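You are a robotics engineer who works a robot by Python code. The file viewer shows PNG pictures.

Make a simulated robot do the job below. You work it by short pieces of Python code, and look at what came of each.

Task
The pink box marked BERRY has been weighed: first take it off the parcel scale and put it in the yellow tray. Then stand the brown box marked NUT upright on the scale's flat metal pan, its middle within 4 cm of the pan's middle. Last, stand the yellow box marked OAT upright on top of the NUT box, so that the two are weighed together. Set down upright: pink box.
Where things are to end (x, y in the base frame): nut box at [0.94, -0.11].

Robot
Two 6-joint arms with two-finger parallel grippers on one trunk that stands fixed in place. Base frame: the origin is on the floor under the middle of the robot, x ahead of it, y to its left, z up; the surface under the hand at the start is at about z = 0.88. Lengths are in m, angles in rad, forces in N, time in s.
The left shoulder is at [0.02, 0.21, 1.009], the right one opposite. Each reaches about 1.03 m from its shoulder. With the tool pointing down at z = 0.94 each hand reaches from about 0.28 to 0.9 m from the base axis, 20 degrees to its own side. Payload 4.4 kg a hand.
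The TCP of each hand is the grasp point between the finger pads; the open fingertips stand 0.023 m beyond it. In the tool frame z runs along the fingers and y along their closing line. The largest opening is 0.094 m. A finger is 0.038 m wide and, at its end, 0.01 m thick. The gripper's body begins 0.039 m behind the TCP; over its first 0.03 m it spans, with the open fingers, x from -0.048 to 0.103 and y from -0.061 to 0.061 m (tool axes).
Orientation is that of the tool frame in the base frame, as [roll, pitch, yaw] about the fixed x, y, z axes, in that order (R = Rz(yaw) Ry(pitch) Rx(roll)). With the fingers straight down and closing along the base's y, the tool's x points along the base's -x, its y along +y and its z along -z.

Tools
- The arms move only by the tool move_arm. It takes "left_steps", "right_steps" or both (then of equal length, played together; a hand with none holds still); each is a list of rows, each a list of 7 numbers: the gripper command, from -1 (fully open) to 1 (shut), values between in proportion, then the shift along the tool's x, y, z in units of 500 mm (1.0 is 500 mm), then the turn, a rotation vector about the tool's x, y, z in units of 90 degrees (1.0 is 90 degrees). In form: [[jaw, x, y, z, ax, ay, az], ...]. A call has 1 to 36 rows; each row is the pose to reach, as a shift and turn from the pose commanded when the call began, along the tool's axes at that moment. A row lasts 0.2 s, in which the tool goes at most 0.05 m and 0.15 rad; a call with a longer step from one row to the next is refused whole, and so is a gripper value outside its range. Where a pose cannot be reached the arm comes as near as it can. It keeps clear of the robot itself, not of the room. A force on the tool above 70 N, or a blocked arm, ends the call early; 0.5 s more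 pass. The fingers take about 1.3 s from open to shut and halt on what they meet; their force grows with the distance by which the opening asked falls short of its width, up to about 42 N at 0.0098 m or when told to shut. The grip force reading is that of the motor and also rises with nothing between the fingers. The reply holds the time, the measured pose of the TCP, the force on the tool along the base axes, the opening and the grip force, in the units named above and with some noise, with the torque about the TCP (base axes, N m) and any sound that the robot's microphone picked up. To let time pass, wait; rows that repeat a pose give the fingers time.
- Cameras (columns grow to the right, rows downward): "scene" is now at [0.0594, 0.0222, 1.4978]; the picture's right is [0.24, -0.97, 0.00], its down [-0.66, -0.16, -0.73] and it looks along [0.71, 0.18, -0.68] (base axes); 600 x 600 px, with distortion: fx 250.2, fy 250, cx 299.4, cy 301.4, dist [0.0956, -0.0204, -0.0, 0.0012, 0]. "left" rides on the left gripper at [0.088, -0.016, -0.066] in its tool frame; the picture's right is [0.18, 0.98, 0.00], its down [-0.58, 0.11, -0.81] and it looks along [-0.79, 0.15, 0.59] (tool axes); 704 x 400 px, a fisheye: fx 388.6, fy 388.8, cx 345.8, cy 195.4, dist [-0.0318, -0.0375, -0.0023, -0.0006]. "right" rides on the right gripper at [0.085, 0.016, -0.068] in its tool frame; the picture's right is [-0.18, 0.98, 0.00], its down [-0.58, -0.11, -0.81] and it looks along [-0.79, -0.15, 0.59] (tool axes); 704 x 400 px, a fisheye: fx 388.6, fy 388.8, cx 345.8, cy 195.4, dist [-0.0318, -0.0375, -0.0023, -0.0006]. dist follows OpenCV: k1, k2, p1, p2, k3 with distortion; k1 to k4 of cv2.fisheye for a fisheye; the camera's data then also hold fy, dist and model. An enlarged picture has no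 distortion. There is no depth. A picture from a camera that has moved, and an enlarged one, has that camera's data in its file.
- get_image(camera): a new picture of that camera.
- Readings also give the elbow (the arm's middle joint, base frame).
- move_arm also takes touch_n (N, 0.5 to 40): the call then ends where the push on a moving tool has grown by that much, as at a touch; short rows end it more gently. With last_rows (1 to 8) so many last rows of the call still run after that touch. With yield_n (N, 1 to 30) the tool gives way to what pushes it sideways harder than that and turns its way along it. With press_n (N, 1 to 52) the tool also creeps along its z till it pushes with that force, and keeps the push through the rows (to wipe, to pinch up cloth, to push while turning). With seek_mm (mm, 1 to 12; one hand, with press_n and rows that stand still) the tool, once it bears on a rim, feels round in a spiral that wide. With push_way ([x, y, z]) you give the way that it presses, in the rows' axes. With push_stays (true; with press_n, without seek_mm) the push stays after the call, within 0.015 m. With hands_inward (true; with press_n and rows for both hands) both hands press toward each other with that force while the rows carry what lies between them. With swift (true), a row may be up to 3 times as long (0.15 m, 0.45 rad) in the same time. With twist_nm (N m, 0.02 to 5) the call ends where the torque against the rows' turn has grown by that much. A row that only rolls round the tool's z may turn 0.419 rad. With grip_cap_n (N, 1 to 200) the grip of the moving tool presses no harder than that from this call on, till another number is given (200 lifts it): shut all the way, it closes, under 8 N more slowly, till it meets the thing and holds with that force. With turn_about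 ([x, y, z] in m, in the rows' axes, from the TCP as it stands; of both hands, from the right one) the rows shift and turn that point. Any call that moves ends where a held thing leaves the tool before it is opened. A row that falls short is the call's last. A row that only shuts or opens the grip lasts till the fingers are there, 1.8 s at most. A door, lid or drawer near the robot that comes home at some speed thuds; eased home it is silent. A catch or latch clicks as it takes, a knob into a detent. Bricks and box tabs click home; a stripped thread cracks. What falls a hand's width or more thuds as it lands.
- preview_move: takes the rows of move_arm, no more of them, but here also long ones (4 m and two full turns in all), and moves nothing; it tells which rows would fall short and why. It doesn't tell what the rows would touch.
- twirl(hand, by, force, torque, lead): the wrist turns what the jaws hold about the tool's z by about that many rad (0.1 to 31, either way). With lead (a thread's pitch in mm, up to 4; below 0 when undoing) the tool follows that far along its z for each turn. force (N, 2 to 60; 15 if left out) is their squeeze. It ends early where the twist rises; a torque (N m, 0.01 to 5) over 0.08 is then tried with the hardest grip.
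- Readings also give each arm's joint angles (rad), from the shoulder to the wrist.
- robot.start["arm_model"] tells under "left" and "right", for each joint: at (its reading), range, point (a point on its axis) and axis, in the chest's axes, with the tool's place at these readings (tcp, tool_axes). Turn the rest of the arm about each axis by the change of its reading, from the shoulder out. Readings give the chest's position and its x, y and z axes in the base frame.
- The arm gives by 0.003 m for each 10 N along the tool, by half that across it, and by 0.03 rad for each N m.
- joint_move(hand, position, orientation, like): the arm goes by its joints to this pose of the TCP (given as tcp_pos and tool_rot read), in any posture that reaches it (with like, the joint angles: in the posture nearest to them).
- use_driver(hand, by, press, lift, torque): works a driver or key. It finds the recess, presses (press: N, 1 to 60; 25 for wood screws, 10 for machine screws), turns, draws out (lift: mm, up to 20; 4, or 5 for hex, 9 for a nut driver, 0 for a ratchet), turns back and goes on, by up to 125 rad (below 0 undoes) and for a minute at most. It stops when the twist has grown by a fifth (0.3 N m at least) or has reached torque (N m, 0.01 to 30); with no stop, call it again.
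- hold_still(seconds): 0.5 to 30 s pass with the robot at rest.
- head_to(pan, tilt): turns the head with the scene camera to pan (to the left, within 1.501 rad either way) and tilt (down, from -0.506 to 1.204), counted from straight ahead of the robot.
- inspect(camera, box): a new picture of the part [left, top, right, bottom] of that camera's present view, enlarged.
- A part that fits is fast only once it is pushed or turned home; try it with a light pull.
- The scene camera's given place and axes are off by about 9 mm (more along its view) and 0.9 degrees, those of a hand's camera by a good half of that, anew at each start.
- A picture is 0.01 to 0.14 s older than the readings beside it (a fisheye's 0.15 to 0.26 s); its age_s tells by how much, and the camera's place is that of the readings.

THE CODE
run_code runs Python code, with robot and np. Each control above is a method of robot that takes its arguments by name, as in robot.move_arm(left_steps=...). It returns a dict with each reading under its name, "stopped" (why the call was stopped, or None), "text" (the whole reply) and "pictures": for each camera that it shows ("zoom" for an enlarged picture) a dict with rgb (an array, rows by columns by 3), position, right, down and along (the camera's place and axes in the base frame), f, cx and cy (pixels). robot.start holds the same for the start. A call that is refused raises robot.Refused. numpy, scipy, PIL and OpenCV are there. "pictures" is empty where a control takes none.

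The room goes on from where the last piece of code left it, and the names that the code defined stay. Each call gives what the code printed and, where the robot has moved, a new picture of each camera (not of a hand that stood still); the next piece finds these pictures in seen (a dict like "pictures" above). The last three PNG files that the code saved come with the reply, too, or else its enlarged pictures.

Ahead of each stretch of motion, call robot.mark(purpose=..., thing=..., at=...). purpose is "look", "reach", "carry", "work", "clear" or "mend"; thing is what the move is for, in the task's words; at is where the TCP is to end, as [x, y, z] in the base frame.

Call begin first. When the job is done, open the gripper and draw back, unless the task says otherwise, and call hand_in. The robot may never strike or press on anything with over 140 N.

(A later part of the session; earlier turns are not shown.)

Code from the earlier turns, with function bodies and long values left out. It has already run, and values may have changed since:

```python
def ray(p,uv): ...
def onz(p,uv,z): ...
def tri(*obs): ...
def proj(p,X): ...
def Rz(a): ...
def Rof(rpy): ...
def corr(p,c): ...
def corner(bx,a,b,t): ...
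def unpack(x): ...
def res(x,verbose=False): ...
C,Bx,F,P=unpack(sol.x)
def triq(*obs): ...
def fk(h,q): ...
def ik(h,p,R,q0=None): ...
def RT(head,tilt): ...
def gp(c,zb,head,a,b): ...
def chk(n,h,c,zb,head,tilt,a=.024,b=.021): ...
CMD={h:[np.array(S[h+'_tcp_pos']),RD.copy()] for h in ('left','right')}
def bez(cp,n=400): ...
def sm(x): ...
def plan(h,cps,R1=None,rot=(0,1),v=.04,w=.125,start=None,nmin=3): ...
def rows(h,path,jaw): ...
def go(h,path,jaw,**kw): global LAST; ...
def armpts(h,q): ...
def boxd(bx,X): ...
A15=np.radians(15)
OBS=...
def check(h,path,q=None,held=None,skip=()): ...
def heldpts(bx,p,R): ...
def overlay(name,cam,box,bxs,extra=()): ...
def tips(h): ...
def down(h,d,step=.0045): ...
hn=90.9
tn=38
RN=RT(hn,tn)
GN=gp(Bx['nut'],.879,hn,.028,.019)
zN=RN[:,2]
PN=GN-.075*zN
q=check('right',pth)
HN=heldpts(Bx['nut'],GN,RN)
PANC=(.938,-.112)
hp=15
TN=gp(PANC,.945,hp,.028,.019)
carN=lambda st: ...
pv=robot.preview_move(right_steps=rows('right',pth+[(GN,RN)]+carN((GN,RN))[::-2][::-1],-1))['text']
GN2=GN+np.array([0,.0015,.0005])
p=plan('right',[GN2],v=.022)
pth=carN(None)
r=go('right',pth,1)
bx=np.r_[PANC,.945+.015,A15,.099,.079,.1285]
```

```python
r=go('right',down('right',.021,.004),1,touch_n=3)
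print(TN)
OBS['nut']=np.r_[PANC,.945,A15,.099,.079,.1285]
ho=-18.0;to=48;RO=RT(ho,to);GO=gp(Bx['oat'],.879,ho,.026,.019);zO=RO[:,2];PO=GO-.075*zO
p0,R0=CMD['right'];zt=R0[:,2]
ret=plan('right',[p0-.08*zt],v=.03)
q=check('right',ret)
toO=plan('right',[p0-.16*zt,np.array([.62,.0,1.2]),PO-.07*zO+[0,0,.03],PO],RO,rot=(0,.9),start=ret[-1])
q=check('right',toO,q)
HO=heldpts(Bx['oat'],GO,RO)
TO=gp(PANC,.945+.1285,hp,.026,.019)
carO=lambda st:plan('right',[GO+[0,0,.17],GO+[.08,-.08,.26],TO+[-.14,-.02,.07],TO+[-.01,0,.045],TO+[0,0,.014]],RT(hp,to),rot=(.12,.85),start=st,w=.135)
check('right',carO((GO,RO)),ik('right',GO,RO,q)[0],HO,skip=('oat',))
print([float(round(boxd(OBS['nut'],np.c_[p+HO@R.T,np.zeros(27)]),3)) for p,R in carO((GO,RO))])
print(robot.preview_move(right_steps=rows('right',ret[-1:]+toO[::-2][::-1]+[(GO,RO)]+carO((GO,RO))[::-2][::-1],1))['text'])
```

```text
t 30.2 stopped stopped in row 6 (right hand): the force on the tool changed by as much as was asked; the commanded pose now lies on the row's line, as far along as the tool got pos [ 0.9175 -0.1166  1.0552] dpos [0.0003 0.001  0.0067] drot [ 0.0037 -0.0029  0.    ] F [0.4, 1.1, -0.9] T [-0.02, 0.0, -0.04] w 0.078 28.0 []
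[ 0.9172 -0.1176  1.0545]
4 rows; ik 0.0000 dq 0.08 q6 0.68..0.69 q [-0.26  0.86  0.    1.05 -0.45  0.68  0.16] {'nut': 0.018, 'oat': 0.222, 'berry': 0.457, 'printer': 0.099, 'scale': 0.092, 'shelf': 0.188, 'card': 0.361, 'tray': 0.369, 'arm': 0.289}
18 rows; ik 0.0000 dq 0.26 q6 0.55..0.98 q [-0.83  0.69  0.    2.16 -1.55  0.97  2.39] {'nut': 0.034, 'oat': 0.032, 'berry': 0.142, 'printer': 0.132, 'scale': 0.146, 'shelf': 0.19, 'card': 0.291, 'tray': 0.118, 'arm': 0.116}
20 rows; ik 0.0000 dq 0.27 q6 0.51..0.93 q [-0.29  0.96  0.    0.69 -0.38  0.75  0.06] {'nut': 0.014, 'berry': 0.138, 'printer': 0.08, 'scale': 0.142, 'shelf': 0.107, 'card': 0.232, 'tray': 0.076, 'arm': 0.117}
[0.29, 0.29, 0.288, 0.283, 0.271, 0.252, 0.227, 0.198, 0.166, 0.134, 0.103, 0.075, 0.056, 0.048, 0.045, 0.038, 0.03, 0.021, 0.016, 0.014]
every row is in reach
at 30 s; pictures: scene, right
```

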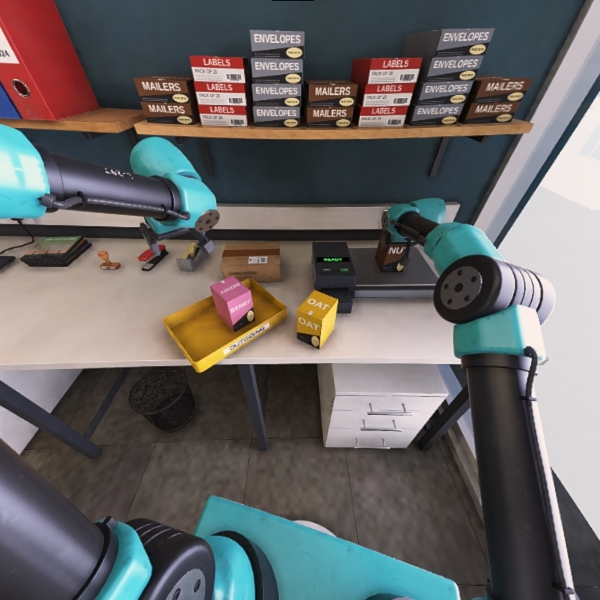

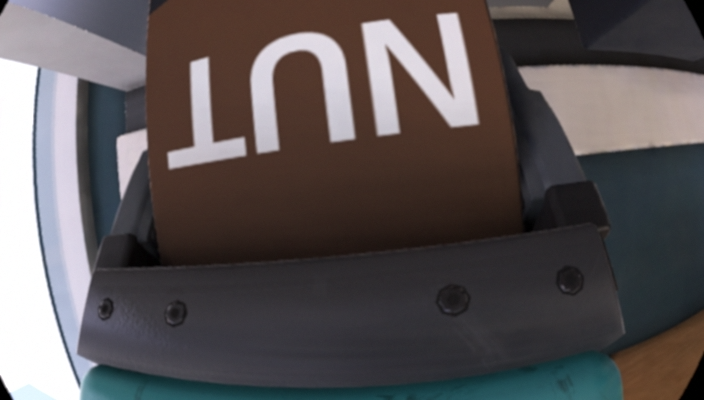

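```python
CMD['right'][0]=np.array([.9172,-.1176,1.0553])
p0,R0=CMD['right']
ret=plan('right',[p0-.08*zt],v=.03)
robot.mark(purpose='clear',thing='brown box marked NUT',at=[float(v) for v in ret[-1][0]])
r=go('right',[(p0,R0)]+ret,-1)
toO=plan('right',[p0-.16*zt,np.array([.62,.0,1.2]),PO-.07*zO+[0,0,.03],PO],RO,rot=(0,.9),v=.036)
if not r['stopped']:
    robot.mark(purpose='reach',thing='yellow box marked OAT',at=[float(v) for v in GO])
    r=go('right',toO,-1)
    overlay('o10','right',[130,0,560,400],[Bx['oat']],tips('right'))
    overlay('o11','scene',[250,240,370,360],[Bx['oat']],tips('right'))
    overlay('o12','scene',[335,195,455,315],[OBS['nut']])
```

```text
t 31.9 stopped None pos [ 0.8706 -0.1309  1.1184] dpos [ 0.001  -0.0006  0.0001] drot [ 0.0037 -0.0029 -0.002 ] F [-0.3, 0.3, -0.1] T [-0.02, -0.03, 0.02] w 0.0938 0.0 []
t 36.1 stopped None pos [0.5096 0.1203 1.0386] dpos [-0.0014 -0.0008 -0.0001] drot [0.0019 0.0002 0.0015] F [0.8, 0.5, -1.1] T [0.03, -0.01, -0.02] w 0.0938 0.1 []
at 36 s; pictures: scene, right, o10.png, o11.png, o12.png
```

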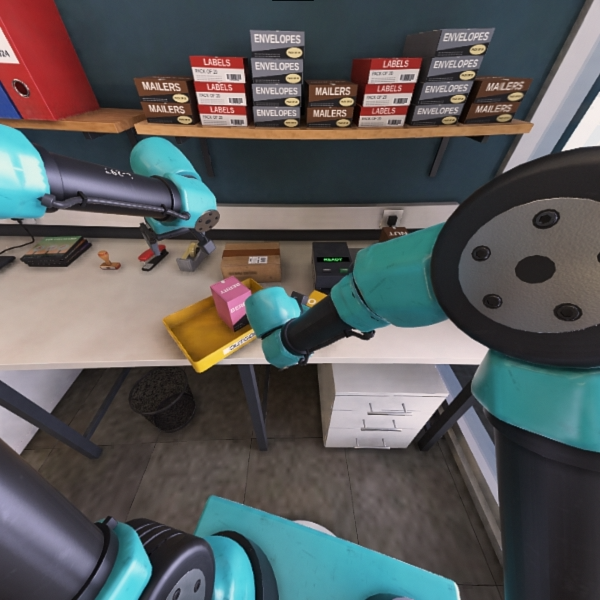

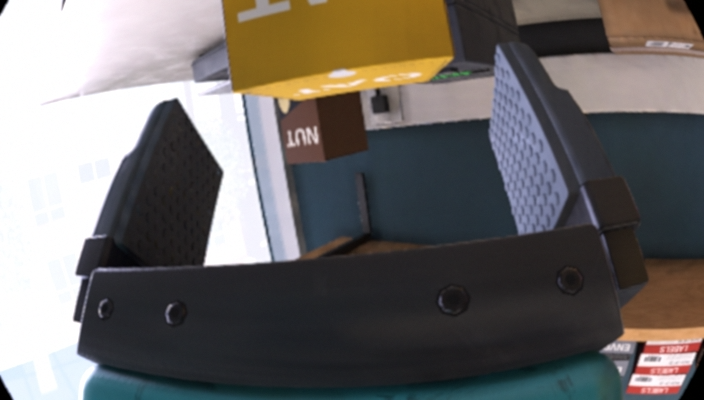

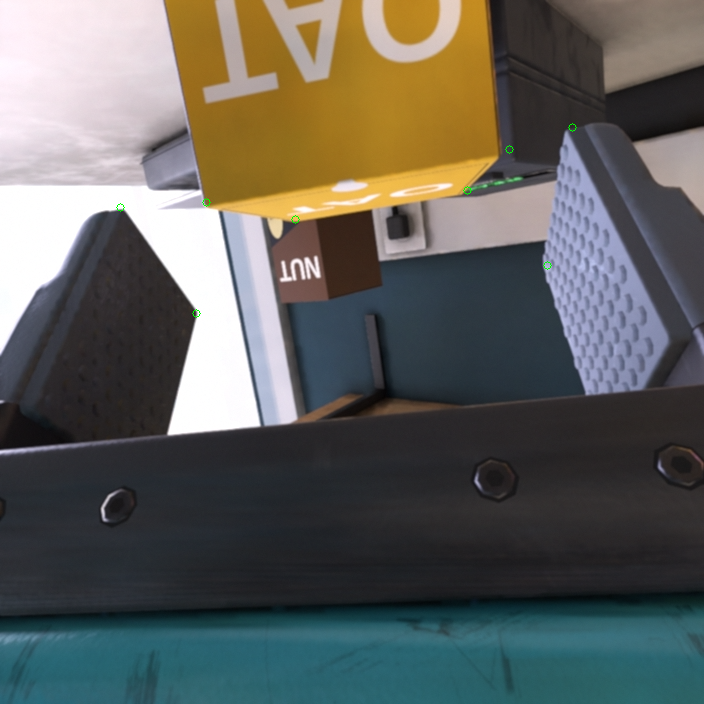

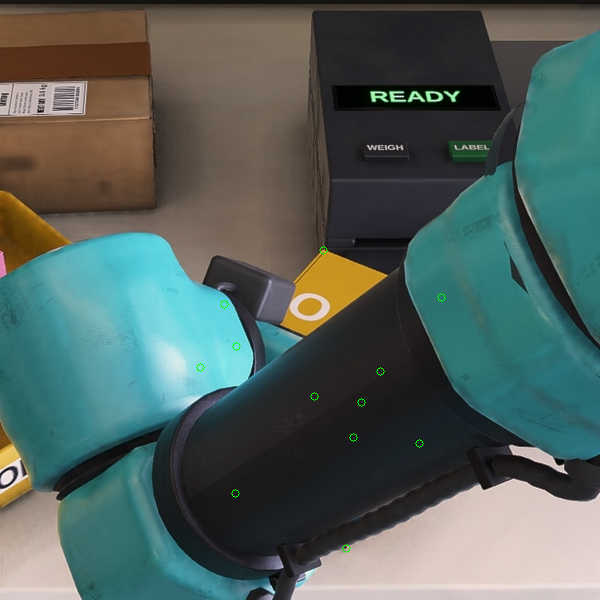

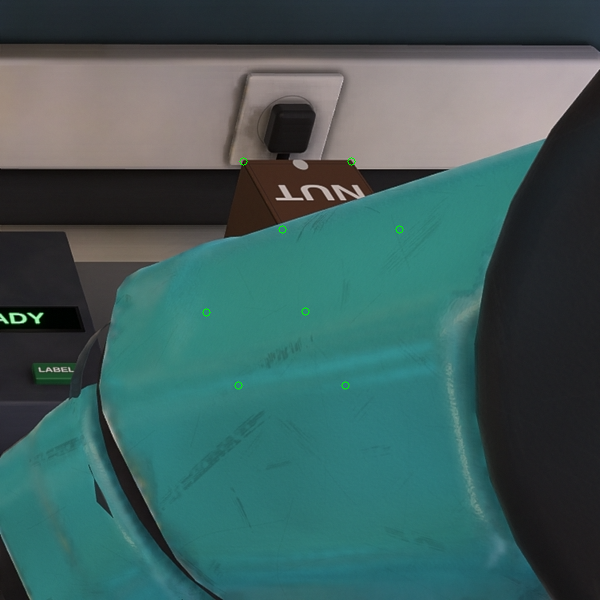

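```python
GO2=GO-.001*RO[:,1]+.001*Rz(np.radians(ho))[:,0]
p=plan('right',[GO2],v=.022)
r=go('right',p+[p[-1],p[-1]],[-1]*(len(p)+1)+[1])
```

```text
t 38.5 stopped None pos [0.5639 0.1014 0.9889] dpos [-0.0008 -0.0012  0.0004] drot [0.0019 0.0002 0.0015] F [-0.3, 0.2, -0.2] T [-0.02, 0.01, -0.01] w 0.0785 28.8 []
at 39 s; pictures: scene, right
```

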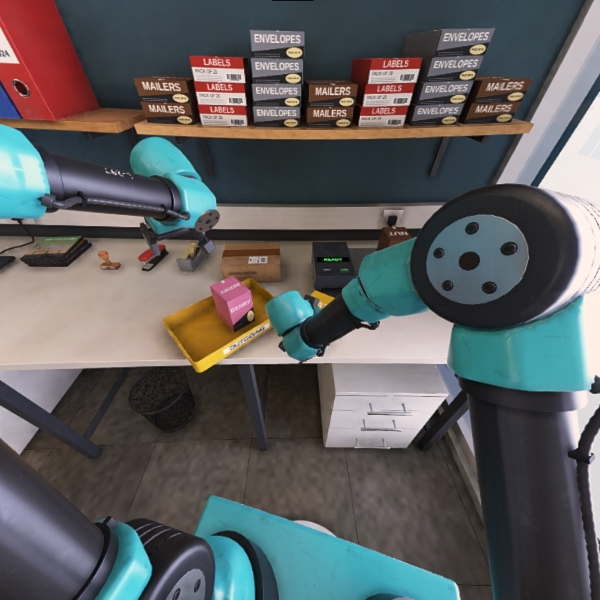

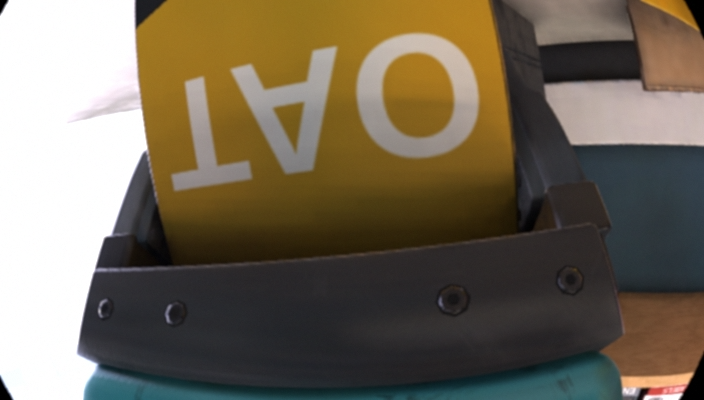

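```python
pth=plan('right',[GO+[0,0,.18],GO+[.08,-.08,.27],TO+[-.14,-.02,.08],TO+[-.01,0,.05],TO+[0,0,.016]],RT(hp,to),rot=(.12,.85),v=.035)
check('right',pth,None,HO,skip=('oat',))
robot.mark(purpose='carry',thing='yellow box marked OAT',at=[float(v) for v in TO])
r=go('right',pth,1)
bx=np.r_[PANC,.945+.1285+.016,A15,.099,.079,.1285]
overlay('o13','scene',[340,165,460,285],[bx,OBS['nut']])
```

```text
23 rows; ik 0.0000 dq 0.23 q6 0.53..0.93 q [-0.29  0.97  0.    0.68 -0.38  0.76  0.05] {'nut': 0.016, 'berry': 0.139, 'printer': 0.081, 'scale': 0.144, 'shelf': 0.103, 'card': 0.233, 'tray': 0.076, 'arm': 0.117}
t 43.5 stopped None pos [ 0.915  -0.1171  1.1981] dpos [-0.0003  0.001  -0.0009] drot [-0.0031 -0.0052 -0.0021] F [-0.3, -0.1, -2.9] T [0.01, 0.06, 0.03] w 0.0784 28.9 []
at 43 s; pictures: scene, right, o13.png
```

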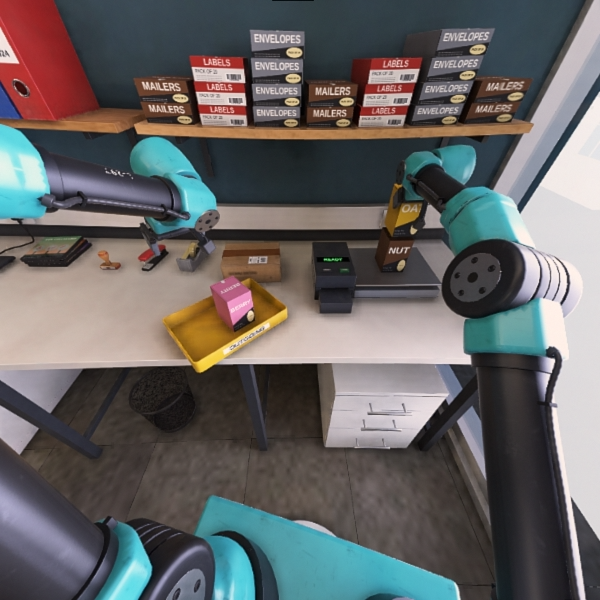

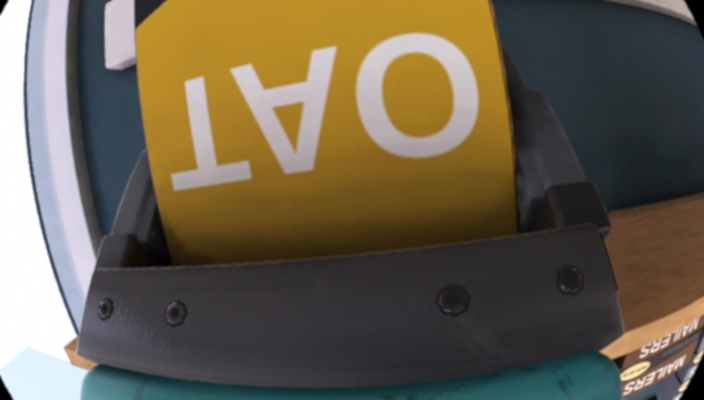

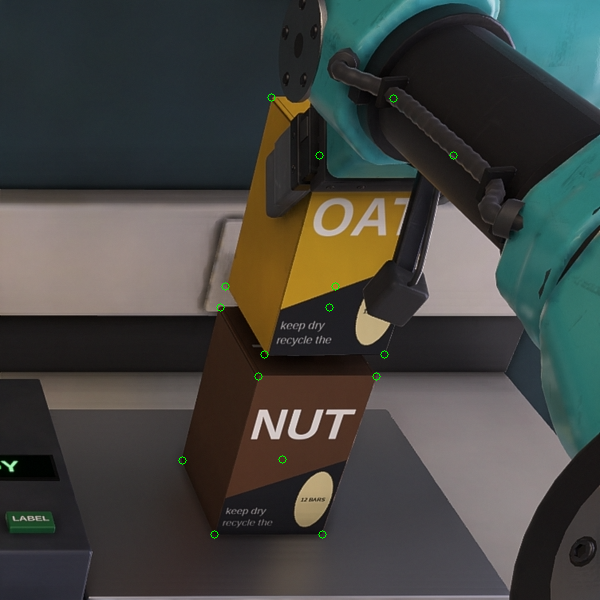

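```python
p0,R0=CMD['right'];sh=.0025*R0[:,1]
pth=[(p+sh*min(1,(i+1)/3),R) for i,(p,R) in enumerate(down('right',.021,.0036))]
r=go('right',pth,1,touch_n=3)
print(TO)
bx=np.r_[PANC,.945+.1285,A15,.099,.079,.1285]
overlay('o14','scene',[340,165,460,285],[bx,OBS['nut']])
```

```text
t 45.2 stopped stopped in row 6 (right hand): the force on the tool changed by as much as was asked; the commanded pose now lies on the row's line, as far along as the tool got pos [ 0.914  -0.1149  1.1849] dpos [-0.0007  0.0008  0.0069] drot [ 0.0029 -0.0016 -0.0015] F [-0.1, -1.2, -1.8] T [-0.03, 0.03, -0.02] w 0.0784 28.8 []
[ 0.9153 -0.1181  1.183 ]
at 45 s; pictures: scene, right, o14.png
```

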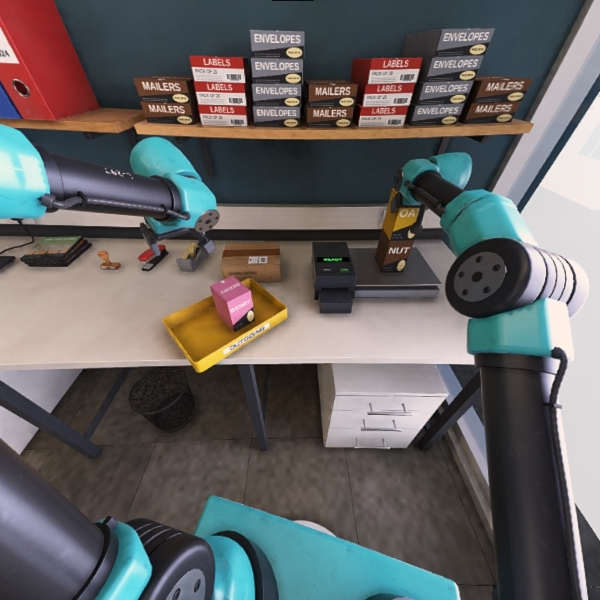

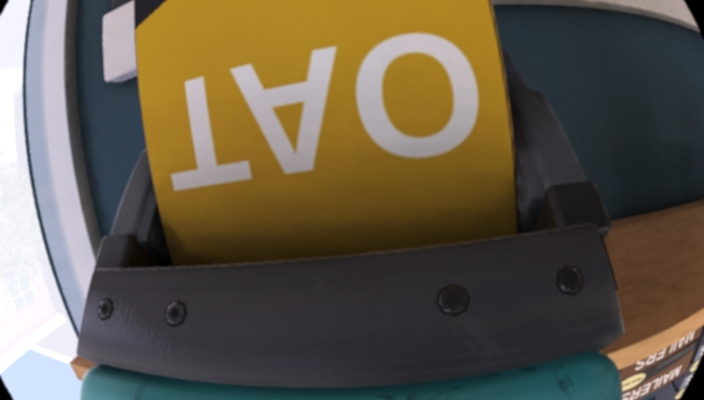

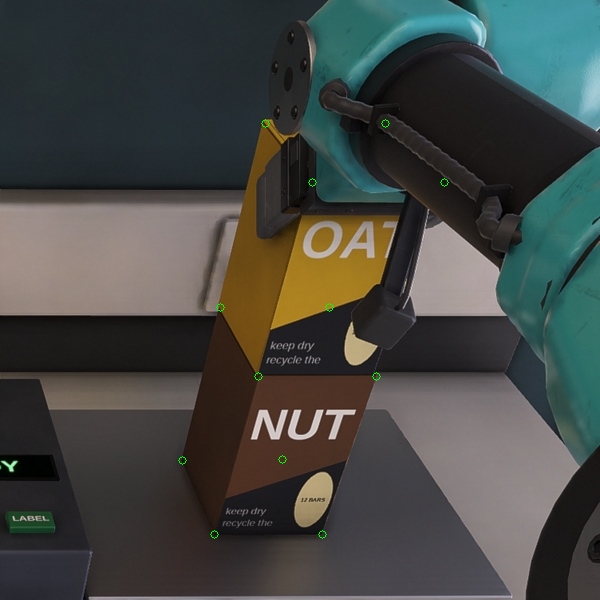

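```python
CMD['right'][0]=np.array([.9147,-.1157,1.185])
p0,R0=CMD['right'];zt=R0[:,2];OBS['oat']=bx
END=np.array([.73,-.25,1.26])
ret=plan('right',[p0-.09*zt,p0-.14*zt,END],RT(15,38),rot=(.4,1),v=.03)
check('right',ret)
print([(R0.T@(p-p0)).round(3).tolist() for p,R in ret[:7]])
pv=robot.preview_move(right_steps=rows('right',[(p0,R0)]+ret,-1))['text'];print(pv)
if 'every row is in reach' in pv:
    robot.mark(purpose='clear',thing='yellow box marked OAT',at=[float(v) for v in END])
    r=go('right',[(p0,R0)]+ret,-1)
    overlay('o15','scene',[335,175,460,300],[bx,OBS['nut']])
    overlay('o16','scene',[150,225,310,385],[OBS['berry']])
```

```text
12 rows; ik 0.0000 dq 0.10 q6 0.63..0.77 q [-0.22  0.42  0.    1.37 -0.37  0.77  0.04] {'nut': 0.086, 'oat': 0.016, 'berry': 0.478, 'printer': 0.186, 'scale': 0.193, 'shelf': 0.137, 'card': 0.403, 'tray': 0.414, 'arm': 0.289}
[[0.0, -0.0, -0.004], [0.0, -0.0, -0.019], [0.001, -0.001, -0.046], [0.003, -0.003, -0.075], [0.008, -0.008, -0.103], [0.018, -0.017, -0.129], [0.031, -0.029, -0.152]]
every row is in reach
t 48.3 stopped None pos [ 0.73   -0.2504  1.2613] dpos [ 0.     -0.0004  0.0013] drot [ 0.0029 -0.      0.    ] F [0.1, -0.4, -0.7] T [-0.01, 0.0, -0.02] w 0.0939 0.0 []
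at 48 s; pictures: scene, right, o15.png, o16.png
```

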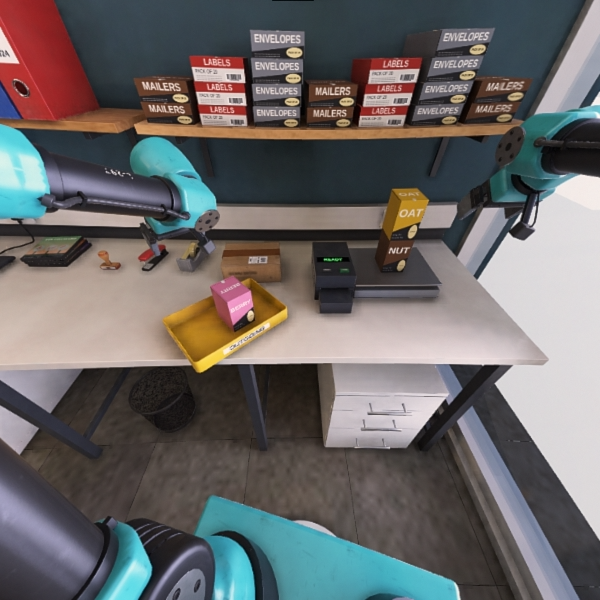

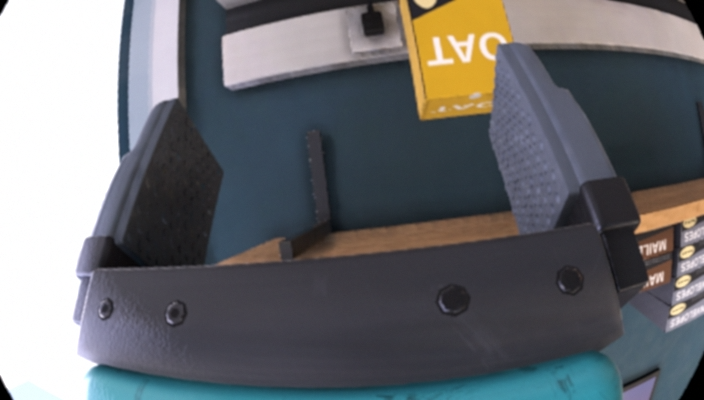

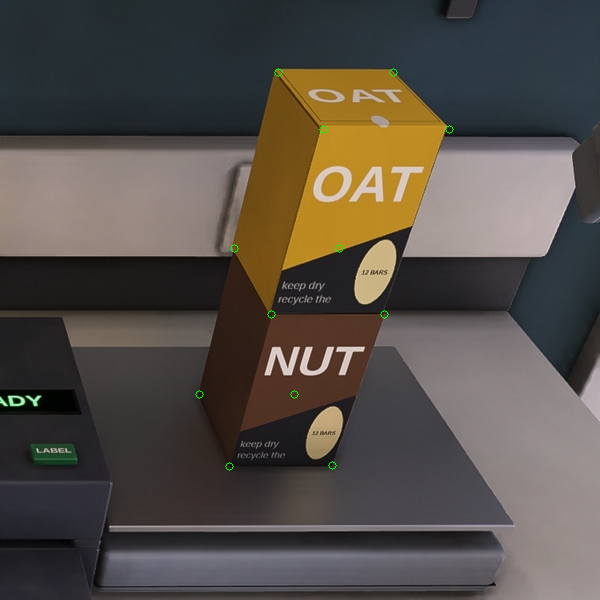

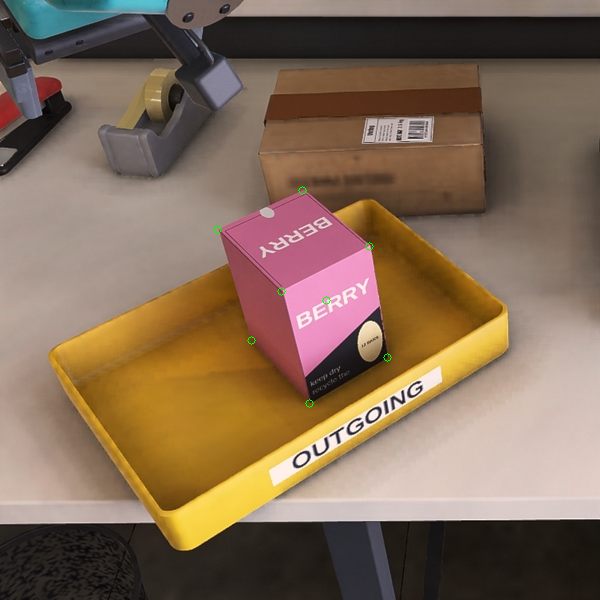

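Request:
hand_in()

```text
Handed in.
```

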